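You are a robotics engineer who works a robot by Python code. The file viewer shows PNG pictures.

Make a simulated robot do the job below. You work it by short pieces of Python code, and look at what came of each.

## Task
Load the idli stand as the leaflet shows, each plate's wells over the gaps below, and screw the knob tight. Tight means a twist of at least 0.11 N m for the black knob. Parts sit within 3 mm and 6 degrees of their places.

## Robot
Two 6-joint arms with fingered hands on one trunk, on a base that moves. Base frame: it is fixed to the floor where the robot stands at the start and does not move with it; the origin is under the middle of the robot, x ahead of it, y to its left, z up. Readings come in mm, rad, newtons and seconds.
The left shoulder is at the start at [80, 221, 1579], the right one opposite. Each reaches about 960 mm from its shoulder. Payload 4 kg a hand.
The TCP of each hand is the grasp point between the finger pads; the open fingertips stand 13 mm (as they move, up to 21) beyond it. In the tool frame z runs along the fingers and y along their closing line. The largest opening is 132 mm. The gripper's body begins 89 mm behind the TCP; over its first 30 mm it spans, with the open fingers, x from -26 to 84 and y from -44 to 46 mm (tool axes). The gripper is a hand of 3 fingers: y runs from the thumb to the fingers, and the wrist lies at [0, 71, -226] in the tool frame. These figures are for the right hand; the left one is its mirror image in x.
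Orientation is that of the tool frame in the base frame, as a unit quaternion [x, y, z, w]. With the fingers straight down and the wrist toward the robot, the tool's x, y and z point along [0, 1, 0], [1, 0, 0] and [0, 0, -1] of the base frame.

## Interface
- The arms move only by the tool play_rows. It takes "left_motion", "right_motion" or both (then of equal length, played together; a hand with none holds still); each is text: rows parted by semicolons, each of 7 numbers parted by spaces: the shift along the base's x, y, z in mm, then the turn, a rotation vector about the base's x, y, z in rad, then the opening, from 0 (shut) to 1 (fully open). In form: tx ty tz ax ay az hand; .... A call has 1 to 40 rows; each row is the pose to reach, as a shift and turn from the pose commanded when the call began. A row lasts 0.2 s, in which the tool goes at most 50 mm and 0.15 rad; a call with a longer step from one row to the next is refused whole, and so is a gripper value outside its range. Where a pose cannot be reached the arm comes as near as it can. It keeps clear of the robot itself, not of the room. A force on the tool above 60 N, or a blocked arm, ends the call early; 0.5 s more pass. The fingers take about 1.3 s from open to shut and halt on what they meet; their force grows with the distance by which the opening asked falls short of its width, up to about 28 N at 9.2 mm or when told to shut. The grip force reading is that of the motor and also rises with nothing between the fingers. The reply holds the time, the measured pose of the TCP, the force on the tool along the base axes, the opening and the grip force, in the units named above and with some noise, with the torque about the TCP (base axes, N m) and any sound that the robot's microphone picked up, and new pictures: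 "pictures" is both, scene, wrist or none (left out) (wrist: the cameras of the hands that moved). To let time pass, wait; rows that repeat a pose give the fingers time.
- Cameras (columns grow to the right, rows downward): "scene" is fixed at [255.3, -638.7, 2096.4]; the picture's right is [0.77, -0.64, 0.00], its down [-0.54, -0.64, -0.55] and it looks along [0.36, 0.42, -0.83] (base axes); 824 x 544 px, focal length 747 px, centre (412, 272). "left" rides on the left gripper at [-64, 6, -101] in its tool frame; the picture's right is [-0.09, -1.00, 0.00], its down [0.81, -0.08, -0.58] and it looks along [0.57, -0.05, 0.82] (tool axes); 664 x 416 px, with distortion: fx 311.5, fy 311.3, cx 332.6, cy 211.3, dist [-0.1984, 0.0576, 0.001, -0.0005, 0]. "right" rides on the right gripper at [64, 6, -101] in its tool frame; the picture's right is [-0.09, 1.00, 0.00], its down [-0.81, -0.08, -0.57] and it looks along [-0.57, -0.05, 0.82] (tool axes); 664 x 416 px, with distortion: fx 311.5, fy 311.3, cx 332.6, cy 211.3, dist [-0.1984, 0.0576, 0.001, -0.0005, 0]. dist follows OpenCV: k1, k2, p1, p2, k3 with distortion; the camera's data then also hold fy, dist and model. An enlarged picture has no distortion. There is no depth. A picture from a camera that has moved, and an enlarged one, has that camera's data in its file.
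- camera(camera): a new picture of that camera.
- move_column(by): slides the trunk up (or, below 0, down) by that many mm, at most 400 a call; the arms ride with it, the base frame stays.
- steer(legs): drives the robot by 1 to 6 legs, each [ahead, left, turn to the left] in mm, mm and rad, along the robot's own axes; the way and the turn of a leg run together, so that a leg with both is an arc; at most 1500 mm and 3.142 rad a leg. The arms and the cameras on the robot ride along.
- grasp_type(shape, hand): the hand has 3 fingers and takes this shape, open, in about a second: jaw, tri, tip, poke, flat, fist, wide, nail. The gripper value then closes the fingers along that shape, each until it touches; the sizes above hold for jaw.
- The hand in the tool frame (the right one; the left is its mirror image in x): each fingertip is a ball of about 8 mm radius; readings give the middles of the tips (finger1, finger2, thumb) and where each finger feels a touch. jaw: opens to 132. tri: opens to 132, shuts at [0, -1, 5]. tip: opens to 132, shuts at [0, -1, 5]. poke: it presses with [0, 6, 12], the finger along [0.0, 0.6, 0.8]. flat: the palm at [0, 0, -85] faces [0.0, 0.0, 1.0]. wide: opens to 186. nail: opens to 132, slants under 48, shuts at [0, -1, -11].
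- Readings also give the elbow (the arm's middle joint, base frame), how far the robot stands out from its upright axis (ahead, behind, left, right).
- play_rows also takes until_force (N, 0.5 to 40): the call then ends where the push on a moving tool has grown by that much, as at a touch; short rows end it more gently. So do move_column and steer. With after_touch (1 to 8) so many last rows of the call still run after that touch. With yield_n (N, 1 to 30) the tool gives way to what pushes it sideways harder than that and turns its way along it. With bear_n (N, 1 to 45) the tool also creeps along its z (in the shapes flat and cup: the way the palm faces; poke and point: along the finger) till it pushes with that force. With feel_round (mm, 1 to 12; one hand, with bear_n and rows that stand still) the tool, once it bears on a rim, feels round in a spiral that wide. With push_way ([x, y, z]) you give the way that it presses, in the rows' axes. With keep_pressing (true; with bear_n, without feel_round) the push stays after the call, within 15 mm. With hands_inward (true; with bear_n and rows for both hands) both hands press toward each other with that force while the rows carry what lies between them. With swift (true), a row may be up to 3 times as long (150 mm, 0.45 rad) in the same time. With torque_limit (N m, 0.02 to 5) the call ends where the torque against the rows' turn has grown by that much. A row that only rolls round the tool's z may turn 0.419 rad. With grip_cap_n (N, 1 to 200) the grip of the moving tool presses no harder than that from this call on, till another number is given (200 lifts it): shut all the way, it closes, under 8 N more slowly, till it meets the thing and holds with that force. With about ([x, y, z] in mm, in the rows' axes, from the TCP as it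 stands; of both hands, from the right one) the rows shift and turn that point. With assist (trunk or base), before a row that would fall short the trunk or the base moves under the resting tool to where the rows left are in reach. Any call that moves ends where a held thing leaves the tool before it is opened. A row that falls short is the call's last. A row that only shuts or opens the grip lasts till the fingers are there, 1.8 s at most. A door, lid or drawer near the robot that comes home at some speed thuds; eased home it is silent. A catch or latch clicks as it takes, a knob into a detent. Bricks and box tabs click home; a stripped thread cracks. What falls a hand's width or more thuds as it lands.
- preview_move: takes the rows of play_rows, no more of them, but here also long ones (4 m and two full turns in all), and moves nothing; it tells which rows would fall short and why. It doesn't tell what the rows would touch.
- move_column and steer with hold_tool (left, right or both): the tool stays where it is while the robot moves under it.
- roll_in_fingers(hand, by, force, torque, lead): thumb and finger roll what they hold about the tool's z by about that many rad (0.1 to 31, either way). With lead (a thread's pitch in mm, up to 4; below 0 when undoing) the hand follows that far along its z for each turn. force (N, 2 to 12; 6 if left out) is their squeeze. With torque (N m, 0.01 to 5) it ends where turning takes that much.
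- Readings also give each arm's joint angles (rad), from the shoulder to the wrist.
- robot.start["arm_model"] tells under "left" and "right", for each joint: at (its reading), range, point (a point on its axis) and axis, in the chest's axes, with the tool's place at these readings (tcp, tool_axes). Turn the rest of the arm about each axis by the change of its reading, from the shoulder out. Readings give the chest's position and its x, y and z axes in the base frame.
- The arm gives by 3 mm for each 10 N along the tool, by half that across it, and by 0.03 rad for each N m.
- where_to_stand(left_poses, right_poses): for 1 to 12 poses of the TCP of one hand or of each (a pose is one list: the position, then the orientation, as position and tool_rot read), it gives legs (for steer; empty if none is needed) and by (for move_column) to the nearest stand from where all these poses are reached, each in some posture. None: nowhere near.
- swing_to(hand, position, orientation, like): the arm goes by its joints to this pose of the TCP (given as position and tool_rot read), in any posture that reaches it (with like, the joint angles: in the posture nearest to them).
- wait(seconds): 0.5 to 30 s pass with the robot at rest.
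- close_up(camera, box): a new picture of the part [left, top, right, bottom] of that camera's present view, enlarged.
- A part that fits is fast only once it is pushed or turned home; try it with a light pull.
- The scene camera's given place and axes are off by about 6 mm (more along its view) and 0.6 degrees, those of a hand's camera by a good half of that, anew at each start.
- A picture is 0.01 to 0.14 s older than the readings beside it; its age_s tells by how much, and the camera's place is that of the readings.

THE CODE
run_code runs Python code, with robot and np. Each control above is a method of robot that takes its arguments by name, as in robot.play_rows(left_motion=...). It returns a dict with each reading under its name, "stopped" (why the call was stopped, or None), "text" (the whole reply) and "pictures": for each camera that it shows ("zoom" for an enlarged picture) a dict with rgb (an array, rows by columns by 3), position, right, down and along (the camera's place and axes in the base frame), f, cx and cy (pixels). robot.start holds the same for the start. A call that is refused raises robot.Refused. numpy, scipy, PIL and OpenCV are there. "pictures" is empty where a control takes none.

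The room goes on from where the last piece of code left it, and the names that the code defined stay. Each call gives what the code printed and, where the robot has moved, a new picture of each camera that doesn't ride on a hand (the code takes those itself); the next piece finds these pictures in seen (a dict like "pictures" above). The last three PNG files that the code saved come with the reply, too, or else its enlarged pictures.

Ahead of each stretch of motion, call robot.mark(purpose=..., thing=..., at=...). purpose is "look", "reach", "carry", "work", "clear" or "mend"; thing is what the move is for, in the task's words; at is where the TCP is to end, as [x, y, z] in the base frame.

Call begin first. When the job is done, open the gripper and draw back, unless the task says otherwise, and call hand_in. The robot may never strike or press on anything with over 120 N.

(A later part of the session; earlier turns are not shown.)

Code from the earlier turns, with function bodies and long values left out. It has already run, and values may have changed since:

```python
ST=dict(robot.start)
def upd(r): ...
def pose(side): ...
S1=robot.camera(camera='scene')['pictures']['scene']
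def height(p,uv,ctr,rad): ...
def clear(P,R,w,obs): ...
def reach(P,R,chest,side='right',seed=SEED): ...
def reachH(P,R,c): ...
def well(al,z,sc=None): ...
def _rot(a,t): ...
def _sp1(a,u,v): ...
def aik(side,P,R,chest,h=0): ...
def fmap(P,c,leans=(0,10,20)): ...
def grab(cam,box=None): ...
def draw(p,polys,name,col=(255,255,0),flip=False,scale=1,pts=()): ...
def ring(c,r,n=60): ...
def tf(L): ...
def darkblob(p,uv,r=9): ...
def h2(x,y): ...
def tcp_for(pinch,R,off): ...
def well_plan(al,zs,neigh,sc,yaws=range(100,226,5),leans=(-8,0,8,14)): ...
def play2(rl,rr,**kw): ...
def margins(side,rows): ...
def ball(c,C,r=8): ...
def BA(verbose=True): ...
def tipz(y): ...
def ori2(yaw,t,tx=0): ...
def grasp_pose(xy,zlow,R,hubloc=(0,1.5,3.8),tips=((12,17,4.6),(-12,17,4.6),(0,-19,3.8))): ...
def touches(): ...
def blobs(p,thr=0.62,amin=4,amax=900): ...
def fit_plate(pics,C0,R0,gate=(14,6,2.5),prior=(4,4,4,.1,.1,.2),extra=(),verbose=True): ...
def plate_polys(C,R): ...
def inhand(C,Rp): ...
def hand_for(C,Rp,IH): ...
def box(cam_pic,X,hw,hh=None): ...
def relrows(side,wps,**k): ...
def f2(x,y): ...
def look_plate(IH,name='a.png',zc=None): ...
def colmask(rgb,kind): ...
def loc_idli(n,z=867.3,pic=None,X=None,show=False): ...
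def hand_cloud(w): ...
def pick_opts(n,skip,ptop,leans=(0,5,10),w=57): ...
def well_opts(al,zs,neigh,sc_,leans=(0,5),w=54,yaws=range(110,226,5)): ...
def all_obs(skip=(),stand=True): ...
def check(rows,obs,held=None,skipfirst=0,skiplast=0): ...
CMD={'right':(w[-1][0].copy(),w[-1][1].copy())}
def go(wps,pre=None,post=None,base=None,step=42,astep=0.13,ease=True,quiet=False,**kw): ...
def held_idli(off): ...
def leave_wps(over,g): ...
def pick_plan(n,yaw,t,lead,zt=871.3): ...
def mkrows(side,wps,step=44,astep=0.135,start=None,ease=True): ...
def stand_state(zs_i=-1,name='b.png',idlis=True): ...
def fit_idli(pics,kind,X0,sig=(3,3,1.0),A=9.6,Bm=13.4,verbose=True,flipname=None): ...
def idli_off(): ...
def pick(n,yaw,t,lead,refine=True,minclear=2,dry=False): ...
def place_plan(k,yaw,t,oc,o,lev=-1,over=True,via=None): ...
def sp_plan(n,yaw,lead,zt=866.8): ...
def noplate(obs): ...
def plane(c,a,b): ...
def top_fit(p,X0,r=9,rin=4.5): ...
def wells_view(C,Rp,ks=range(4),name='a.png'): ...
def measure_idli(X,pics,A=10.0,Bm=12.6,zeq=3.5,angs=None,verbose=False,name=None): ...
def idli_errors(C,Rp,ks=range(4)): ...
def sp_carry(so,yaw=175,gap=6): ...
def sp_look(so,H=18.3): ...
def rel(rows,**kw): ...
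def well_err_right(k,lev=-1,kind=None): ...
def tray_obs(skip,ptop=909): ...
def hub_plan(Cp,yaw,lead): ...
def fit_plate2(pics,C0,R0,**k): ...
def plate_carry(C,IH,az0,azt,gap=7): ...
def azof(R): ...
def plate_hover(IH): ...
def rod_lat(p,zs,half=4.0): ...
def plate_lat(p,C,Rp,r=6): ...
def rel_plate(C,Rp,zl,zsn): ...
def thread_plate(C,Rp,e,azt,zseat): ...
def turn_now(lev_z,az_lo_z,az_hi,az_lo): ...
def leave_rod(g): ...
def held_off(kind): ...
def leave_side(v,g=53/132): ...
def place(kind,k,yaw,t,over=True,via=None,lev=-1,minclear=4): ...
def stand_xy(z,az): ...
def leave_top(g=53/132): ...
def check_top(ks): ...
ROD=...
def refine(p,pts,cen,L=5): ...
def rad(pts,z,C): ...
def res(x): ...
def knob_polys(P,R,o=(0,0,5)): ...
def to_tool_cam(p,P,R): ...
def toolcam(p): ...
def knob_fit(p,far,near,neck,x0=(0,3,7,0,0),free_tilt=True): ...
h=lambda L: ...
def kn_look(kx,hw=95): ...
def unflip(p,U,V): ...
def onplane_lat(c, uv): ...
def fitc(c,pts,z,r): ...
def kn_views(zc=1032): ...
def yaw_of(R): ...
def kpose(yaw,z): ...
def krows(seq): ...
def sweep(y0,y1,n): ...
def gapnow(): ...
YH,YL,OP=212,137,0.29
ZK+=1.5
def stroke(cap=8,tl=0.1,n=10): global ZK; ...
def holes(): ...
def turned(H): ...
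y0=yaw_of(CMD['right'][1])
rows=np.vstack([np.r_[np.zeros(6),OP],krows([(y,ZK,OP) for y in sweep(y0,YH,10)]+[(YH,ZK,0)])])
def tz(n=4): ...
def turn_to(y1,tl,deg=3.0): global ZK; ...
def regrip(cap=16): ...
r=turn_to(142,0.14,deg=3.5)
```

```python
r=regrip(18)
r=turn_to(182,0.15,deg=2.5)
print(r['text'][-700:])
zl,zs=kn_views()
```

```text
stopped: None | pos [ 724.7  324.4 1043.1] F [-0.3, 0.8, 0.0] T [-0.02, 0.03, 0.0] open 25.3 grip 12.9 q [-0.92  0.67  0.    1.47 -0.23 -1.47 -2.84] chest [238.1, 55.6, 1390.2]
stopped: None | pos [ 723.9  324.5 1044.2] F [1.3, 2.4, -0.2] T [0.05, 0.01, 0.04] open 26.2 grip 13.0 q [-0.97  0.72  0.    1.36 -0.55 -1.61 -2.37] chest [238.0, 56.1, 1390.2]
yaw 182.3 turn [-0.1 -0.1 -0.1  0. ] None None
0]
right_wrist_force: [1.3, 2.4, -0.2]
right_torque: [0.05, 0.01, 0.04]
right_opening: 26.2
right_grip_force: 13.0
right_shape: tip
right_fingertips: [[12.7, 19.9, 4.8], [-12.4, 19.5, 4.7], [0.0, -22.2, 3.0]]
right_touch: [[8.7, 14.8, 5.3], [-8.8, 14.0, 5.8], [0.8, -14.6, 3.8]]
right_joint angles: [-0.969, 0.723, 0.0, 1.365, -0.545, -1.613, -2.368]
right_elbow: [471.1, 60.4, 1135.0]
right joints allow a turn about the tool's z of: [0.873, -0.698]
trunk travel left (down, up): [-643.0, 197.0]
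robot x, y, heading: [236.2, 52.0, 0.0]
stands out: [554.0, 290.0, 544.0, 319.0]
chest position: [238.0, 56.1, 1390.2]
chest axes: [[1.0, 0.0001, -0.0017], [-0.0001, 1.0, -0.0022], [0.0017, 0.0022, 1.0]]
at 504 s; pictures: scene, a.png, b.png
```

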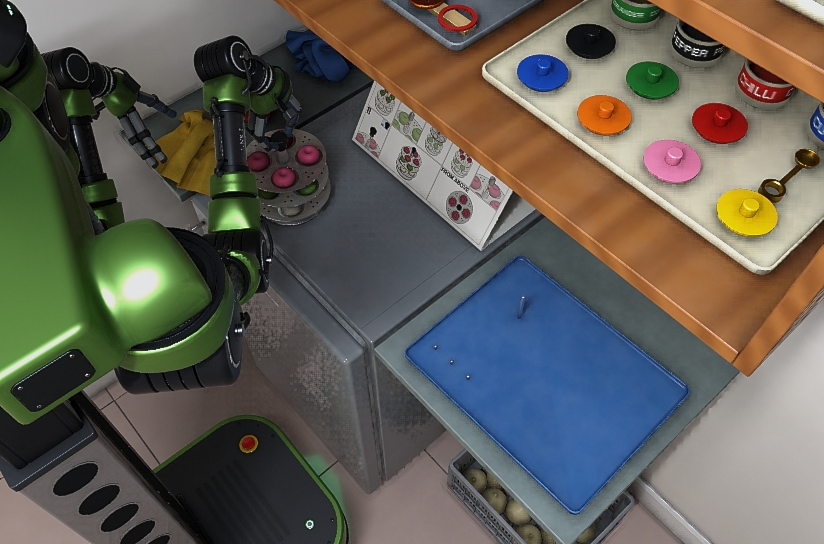

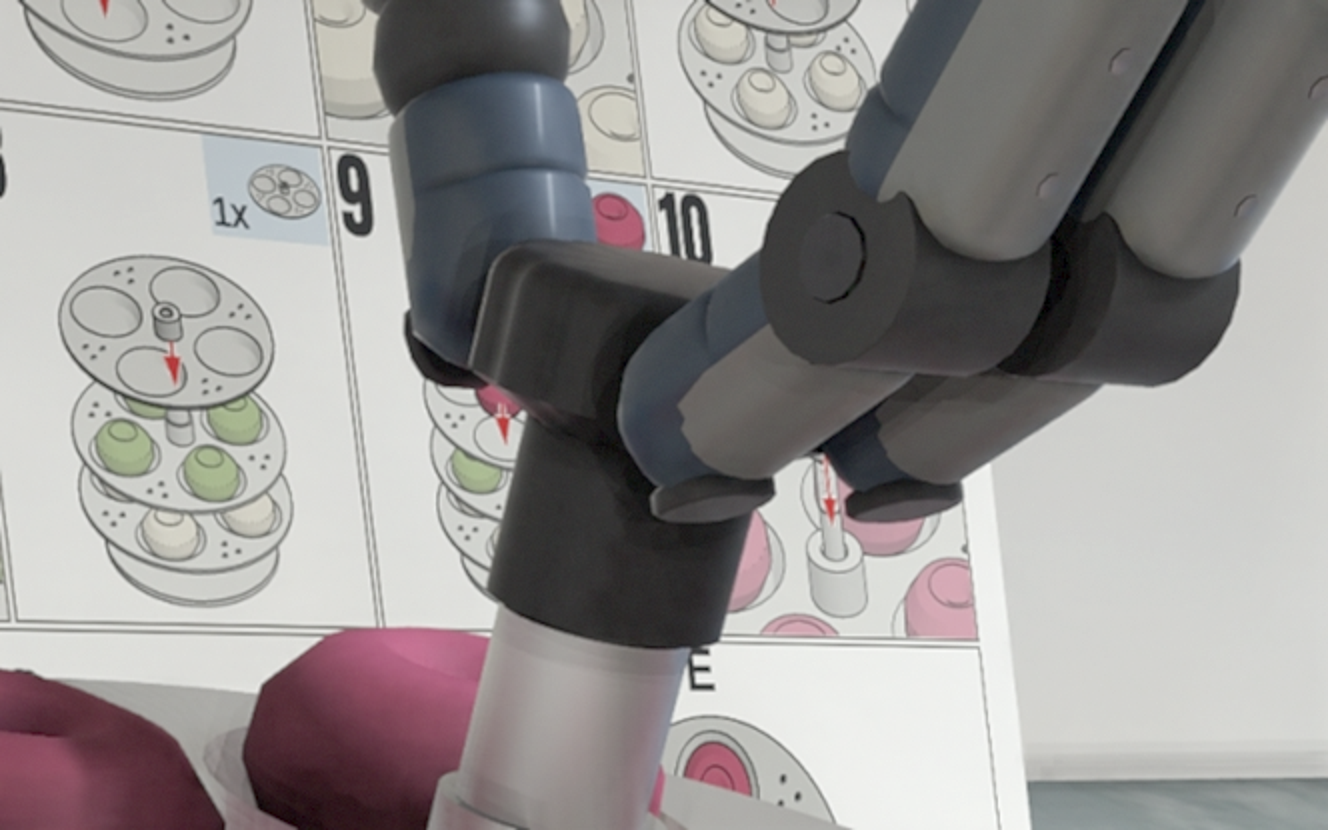

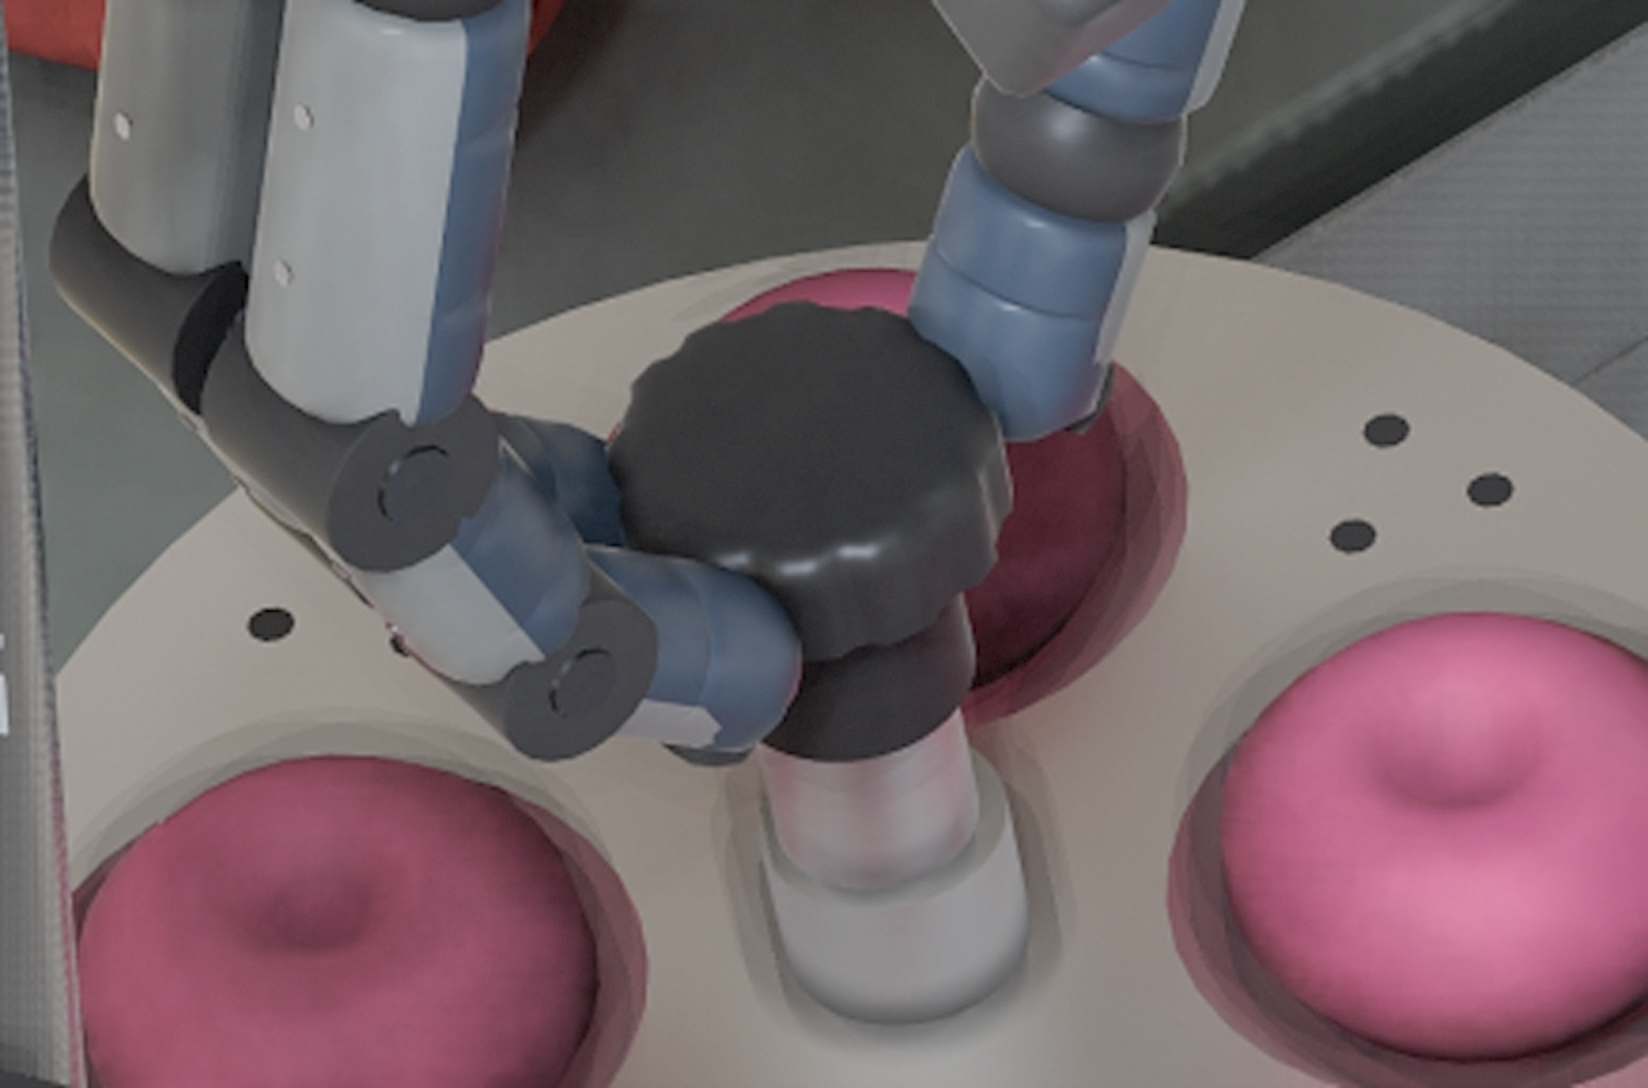

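```python
r=turn_to(142,0.13,deg=2.5)
print(r['text'][-700:])
zl,zs=kn_views()
```

```text
stopped: None | pos [ 725.2  324.6 1043.4] F [1.8, 1.9, -0.4] T [0.07, 0.01, 0.0] open 25.1 grip 17.6 q [-0.99  0.86  0.    1.11 -0.75 -1.92 -1.78] chest [238.1, 56.1, 1390.2]
yaw 142.3 turn [-0.1 -0.1 -0.1  0.1  0.1] None None
0.0, 0.0]
right_wrist_force: [1.8, 1.9, -0.4]
right_torque: [0.07, 0.01, 0.0]
right_opening: 25.1
right_grip_force: 17.6
right_shape: tip
right_fingertips: [[12.7, 19.9, 4.8], [-12.4, 19.5, 4.7], [-0.6, -21.4, 3.6]]
right_touch: [[8.8, 15.3, 5.3], [-8.7, 14.2, 6.4], [1.9, -15.0, 4.3]]
right_joint angles: [-0.988, 0.857, 0.0, 1.112, -0.749, -1.918, -1.777]
right_elbow: [483.9, 89.7, 1171.0]
right joints allow a turn about the tool's z of: [0.175, -1.396]
trunk travel left (down, up): [-643.0, 197.0]
robot x, y, heading: [236.2, 52.0, 0.0]
stands out: [547.0, 290.0, 543.0, 319.0]
chest position: [238.1, 56.1, 1390.2]
chest axes: [[1.0, 0.0, -0.0018], [0.0, 1.0, -0.0023], [0.0018, 0.0023, 1.0]]
at 507 s; pictures: scene, a.png, b.png
```

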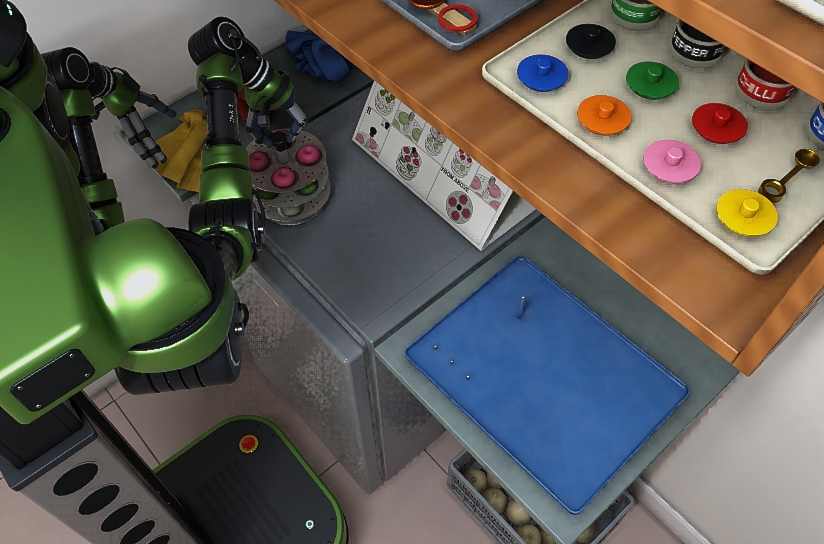

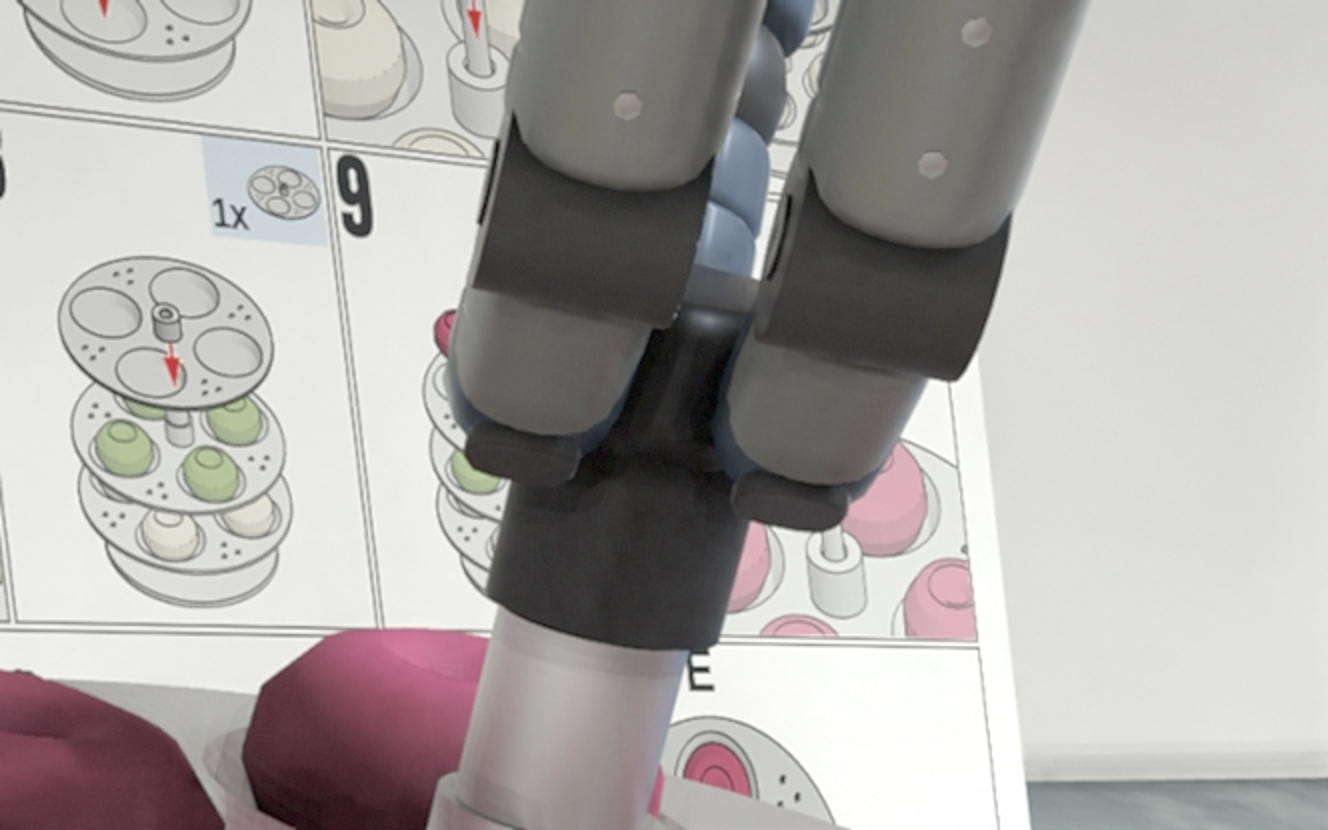

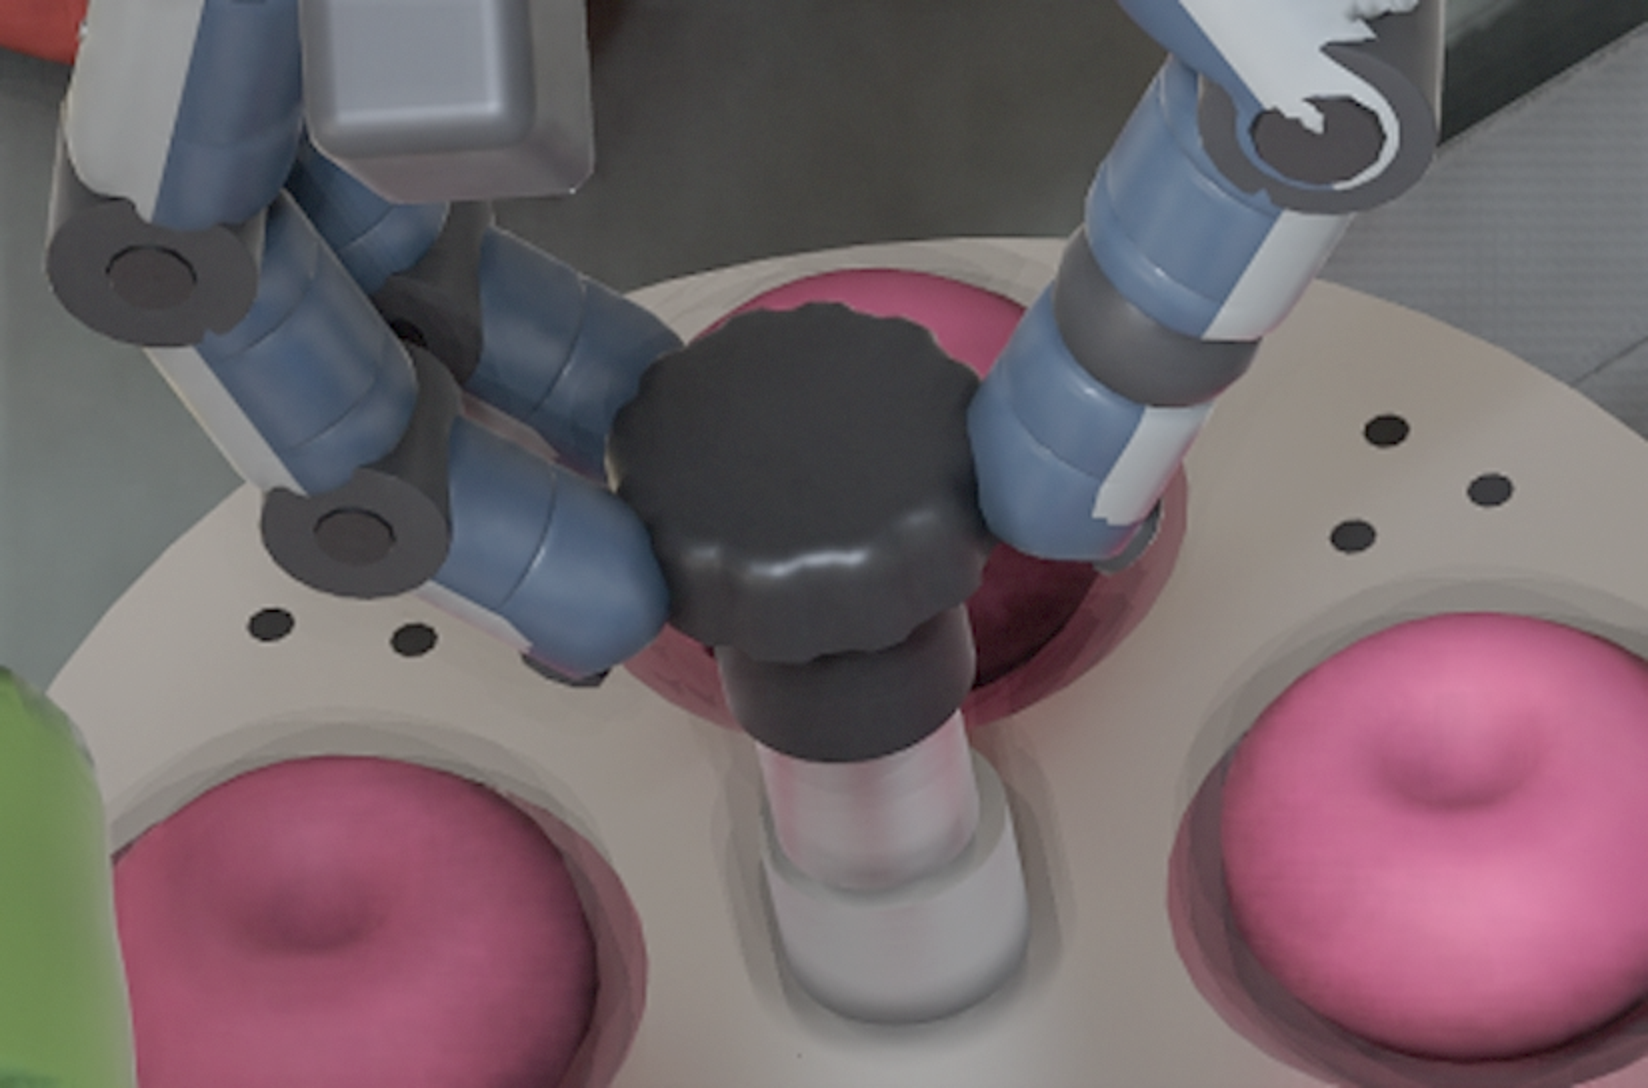

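```python
r=regrip(18)
r=turn_to(142,0.14,deg=3)
print(r['text'][-700:])
zl,zs=kn_views()
```

```text
stopped: None | pos [ 724.7  324.6 1041.8] F [0.1, 0.8, 0.5] T [-0.08, -0.01, -0.03] open 27.9 grip 18.4 q [-0.92  0.66  0.    1.47 -0.22 -1.47 -2.84] chest [238.3, 55.6, 1390.2]
stopped: None | pos [ 724.6  322.8 1042. ] F [1.4, 0.8, 0.1] T [-0.01, 0.05, 0.03] open 27.9 grip 17.7 q [-0.99  0.85  0.    1.11 -0.75 -1.92 -1.78] chest [238.3, 55.8, 1390.3]
yaw 142.4 turn [-0.1 -0.1 -0.1  0.1  0.1] None None
01, -0.001]
right_wrist_force: [1.4, 0.8, 0.1]
right_torque: [-0.01, 0.05, 0.03]
right_opening: 27.9
right_grip_force: 17.7
right_shape: tip
right_fingertips: [[12.7, 19.9, 4.8], [-11.9, 19.6, 3.7], [0.0, -20.5, 2.9]]
right_touch: [[9.1, 15.0, 4.8], [-8.2, 15.6, 5.3], [-0.8, -14.7, 3.6]]
right_joint angles: [-0.988, 0.853, 0.0, 1.114, -0.749, -1.916, -1.78]
right_elbow: [484.9, 87.8, 1173.0]
right joints allow a turn about the tool's z of: [0.175, -1.396]
trunk travel left (down, up): [-643.0, 197.0]
robot x, y, heading: [236.2, 52.0, 0.0]
stands out: [547.0, 290.0, 543.0, 319.0]
chest position: [238.3, 55.8, 1390.3]
chest axes: [[1.0, 0.0, -0.0019], [0.0, 1.0, -0.002], [0.0019, 0.002, 1.0]]
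at 517 s; pictures: scene, a.png, b.png
```

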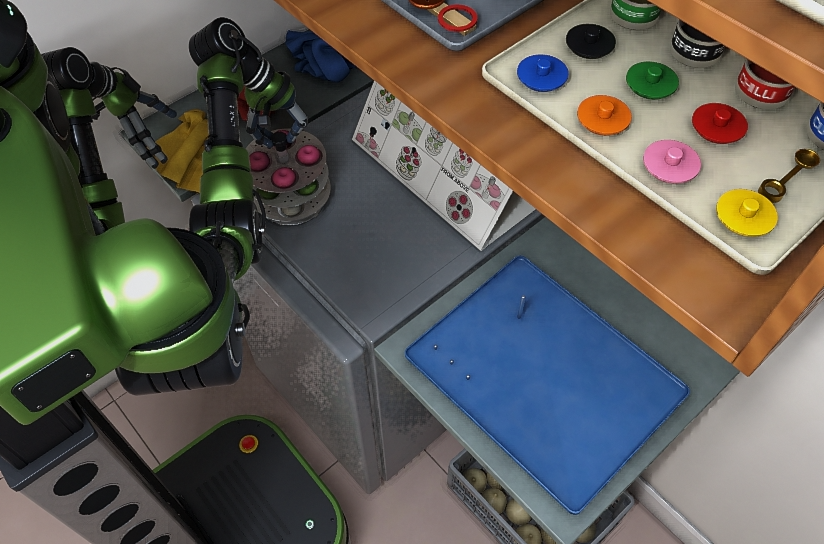

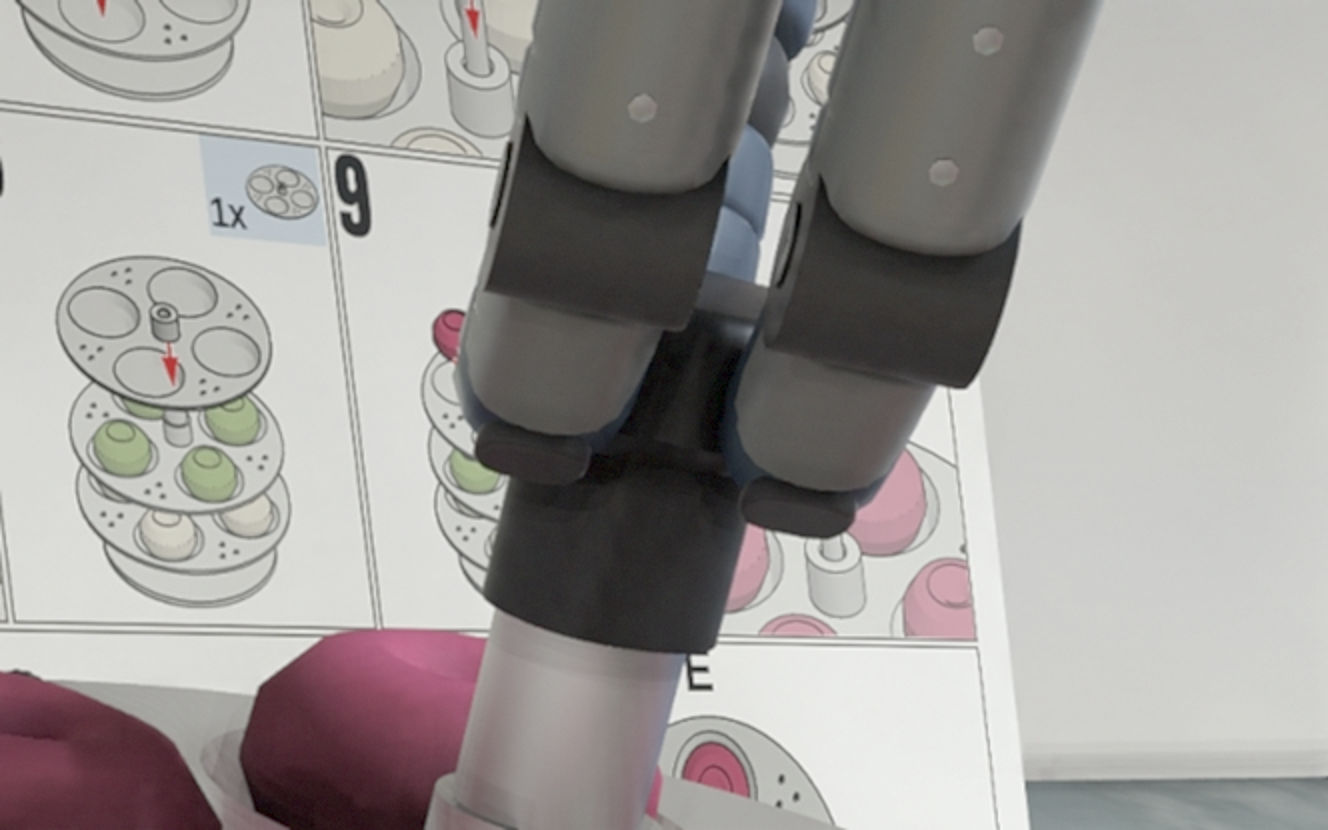

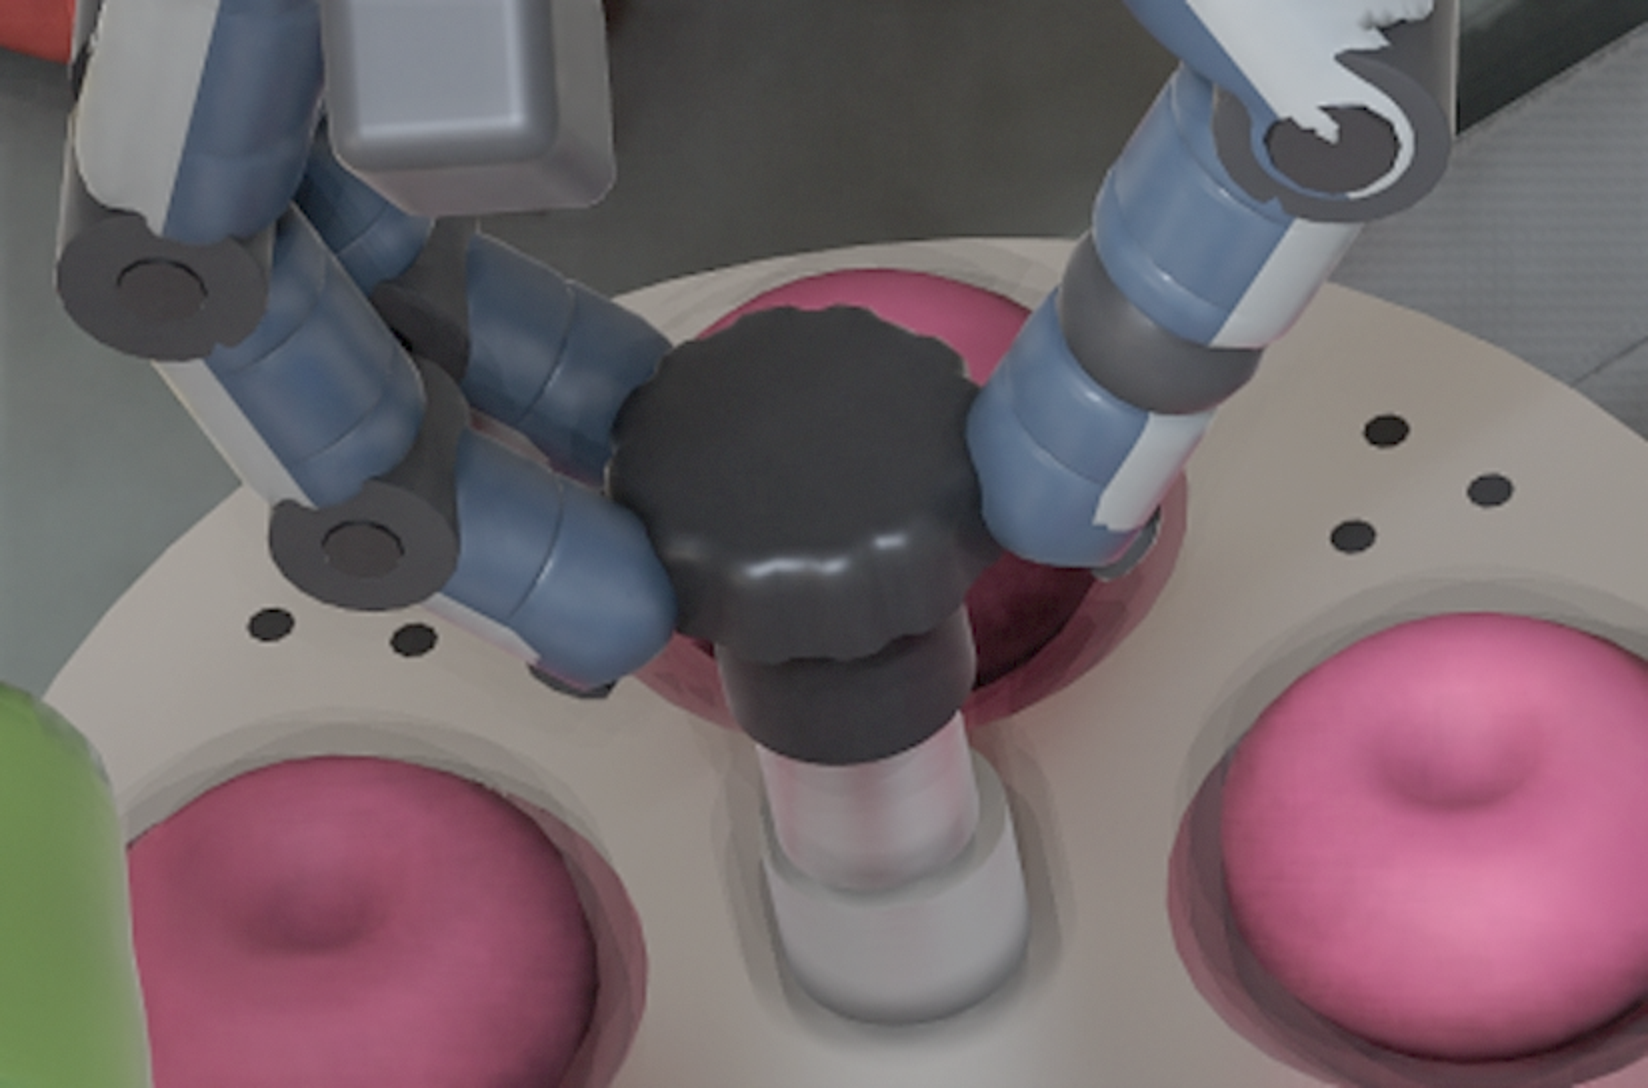

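```python
r=regrip(18)
r=turn_to(142,0.14,deg=3)
print(r['text'][-700:])
zl,zs=kn_views()
```

```text
stopped: None | pos [ 723.8  325.4 1043.8] F [-0.2, 0.8, 0.7] T [-0.05, 0.02, -0.03] open 25.6 grip 17.9 q [-0.92  0.67  0.    1.47 -0.23 -1.47 -2.84] chest [238.0, 55.5, 1390.2]
stopped: None | pos [ 725.3  323.4 1043.6] F [0.5, 1.7, 0.9] T [0.01, -0.01, 0.0] open 25.6 grip 12.5 q [-0.99  0.86  0.    1.11 -0.75 -1.92 -1.78] chest [238.1, 56.0, 1390.2]
yaw 142.5 turn [-0.1 -0.1 -0.1  0.1  0.1] None None
01, -0.001]
right_wrist_force: [0.5, 1.7, 0.9]
right_torque: [0.01, -0.01, 0.0]
right_opening: 25.6
right_grip_force: 12.5
right_shape: tip
right_fingertips: [[12.7, 19.9, 4.8], [-12.5, 20.6, 4.9], [0.3, -21.4, 4.0]]
right_touch: [[8.4, 14.9, 6.5], [-8.8, 16.9, 6.2], [0.4, -14.7, 3.6]]
right_joint angles: [-0.988, 0.855, 0.0, 1.112, -0.747, -1.916, -1.78]
right_elbow: [488.2, 88.8, 1169.8]
right joints allow a turn about the tool's z of: [0.175, -1.396]
trunk travel left (down, up): [-643.0, 197.0]
robot x, y, heading: [236.2, 52.0, 0.0]
stands out: [547.0, 290.0, 543.0, 319.0]
chest position: [238.1, 56.0, 1390.2]
chest axes: [[1.0, 0.0, -0.0018], [0.0, 1.0, -0.0022], [0.0018, 0.0022, 1.0]]
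at 527 s; pictures: scene, a.png, b.png
```

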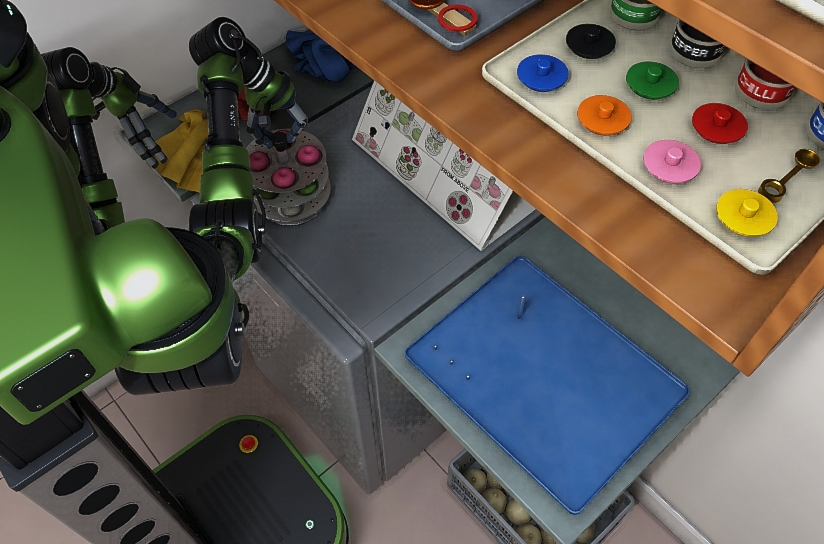

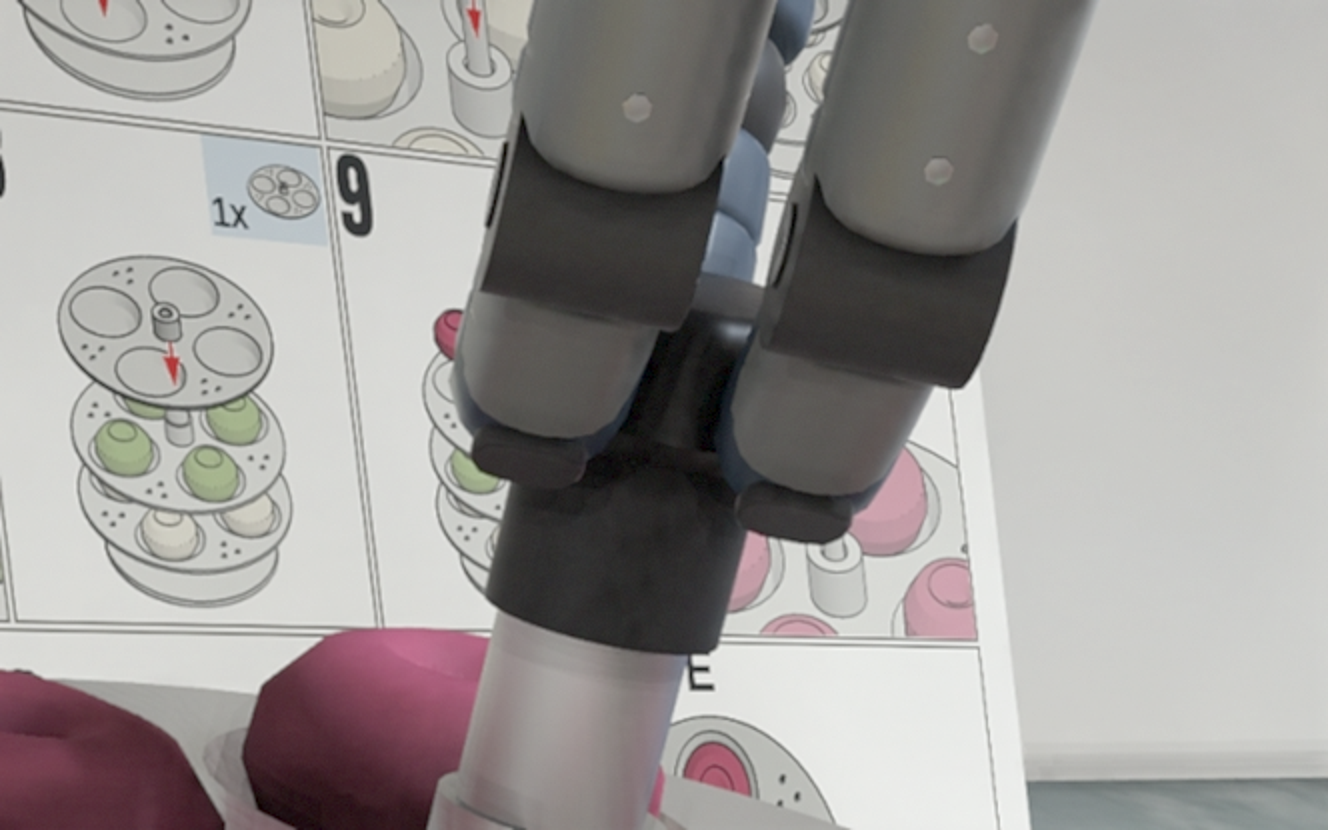

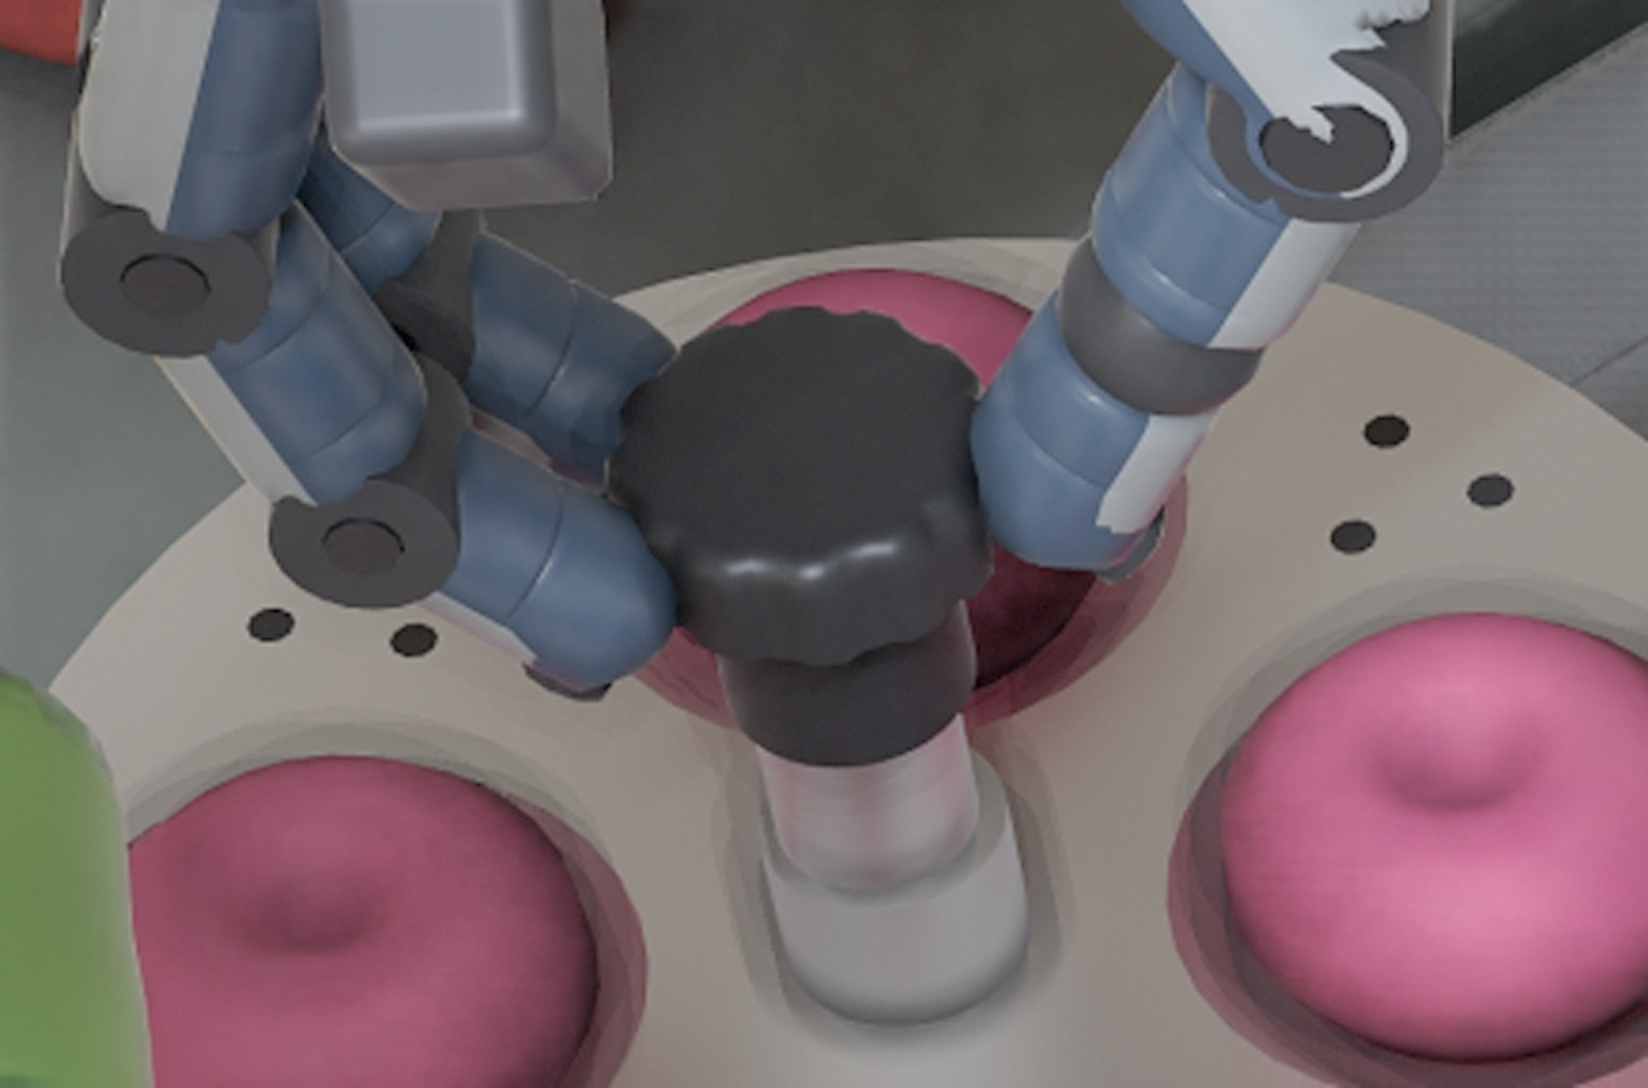

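```python
def kedge():
    zs=grab('scene',box(S1,[*ROD,1030],24,24)); g=zs['rgb'].astype(float).mean(2)
    col=g[360:400,420:432].mean(1); d=np.gradient(col); k=np.argmax(d); w=d[k-3:k+4].clip(0); e=360+(np.arange(k-3,k+4)*w).sum()/w.sum()
    col=g[495:525,445:456].mean(1); d=-np.gradient(col); k=np.argmax(d[3:-4])+3; w=d[k-3:k+4].clip(0); e2=495+(np.arange(k-3,k+4)*w).sum()/w.sum()
    return round(e,2),round(e2,2)
print(kedge())
r=regrip(18)
r=turn_to(142,0.14,deg=3)
print(kedge()); print([k for k in r.keys()])
zl,zs=kn_views()
```

```text
(np.float64(383.17), np.float64(502.01))
stopped: None | pos [ 723.9  324.8 1041. ] F [0.6, 0.0, 0.1] T [-0.03, 0.01, 0.01] open 27.5 grip 17.8 q [-0.92  0.67  0.    1.46 -0.23 -1.47 -2.84] chest [238.1, 55.6, 1390.2]
stopped: None | pos [ 725.5  323.6 1041.8] F [1.7, 2.4, -1.2] T [0.01, 0.03, 0.03] open 27.4 grip 18.0 q [-0.99  0.86  0.    1.11 -0.75 -1.92 -1.78] chest [238.4, 56.1, 1390.2]
yaw 142.2 turn [-0.6 -0.6 -0.5 -0.3 -0.3] None None
(np.float64(384.38), np.float64(502.1))
['stopped', 'text', 'time_s', 'left_position', 'left_tool_rot', 'left_wrist_force', 'left_torque', 'left_opening', 'left_grip_force', 'left_shape', 'left_fingertips', 'left_joint angles', 'left_elbow', 'right_position', 'right_tool_rot', 'right_wrist_force', 'right_torque', 'right_opening', 'right_grip_force', 'right_shape', 'right_fingertips', 'right_touch', 'right_joint angles', 'right_elbow', "right joints allow a turn about the tool's z of", 'trunk travel left (down, up)', 'robot x, y, heading', 'stands out', 'chest position', 'chest axes', 'pictures']
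at 538 s; pictures: scene, a.png, b.png
```

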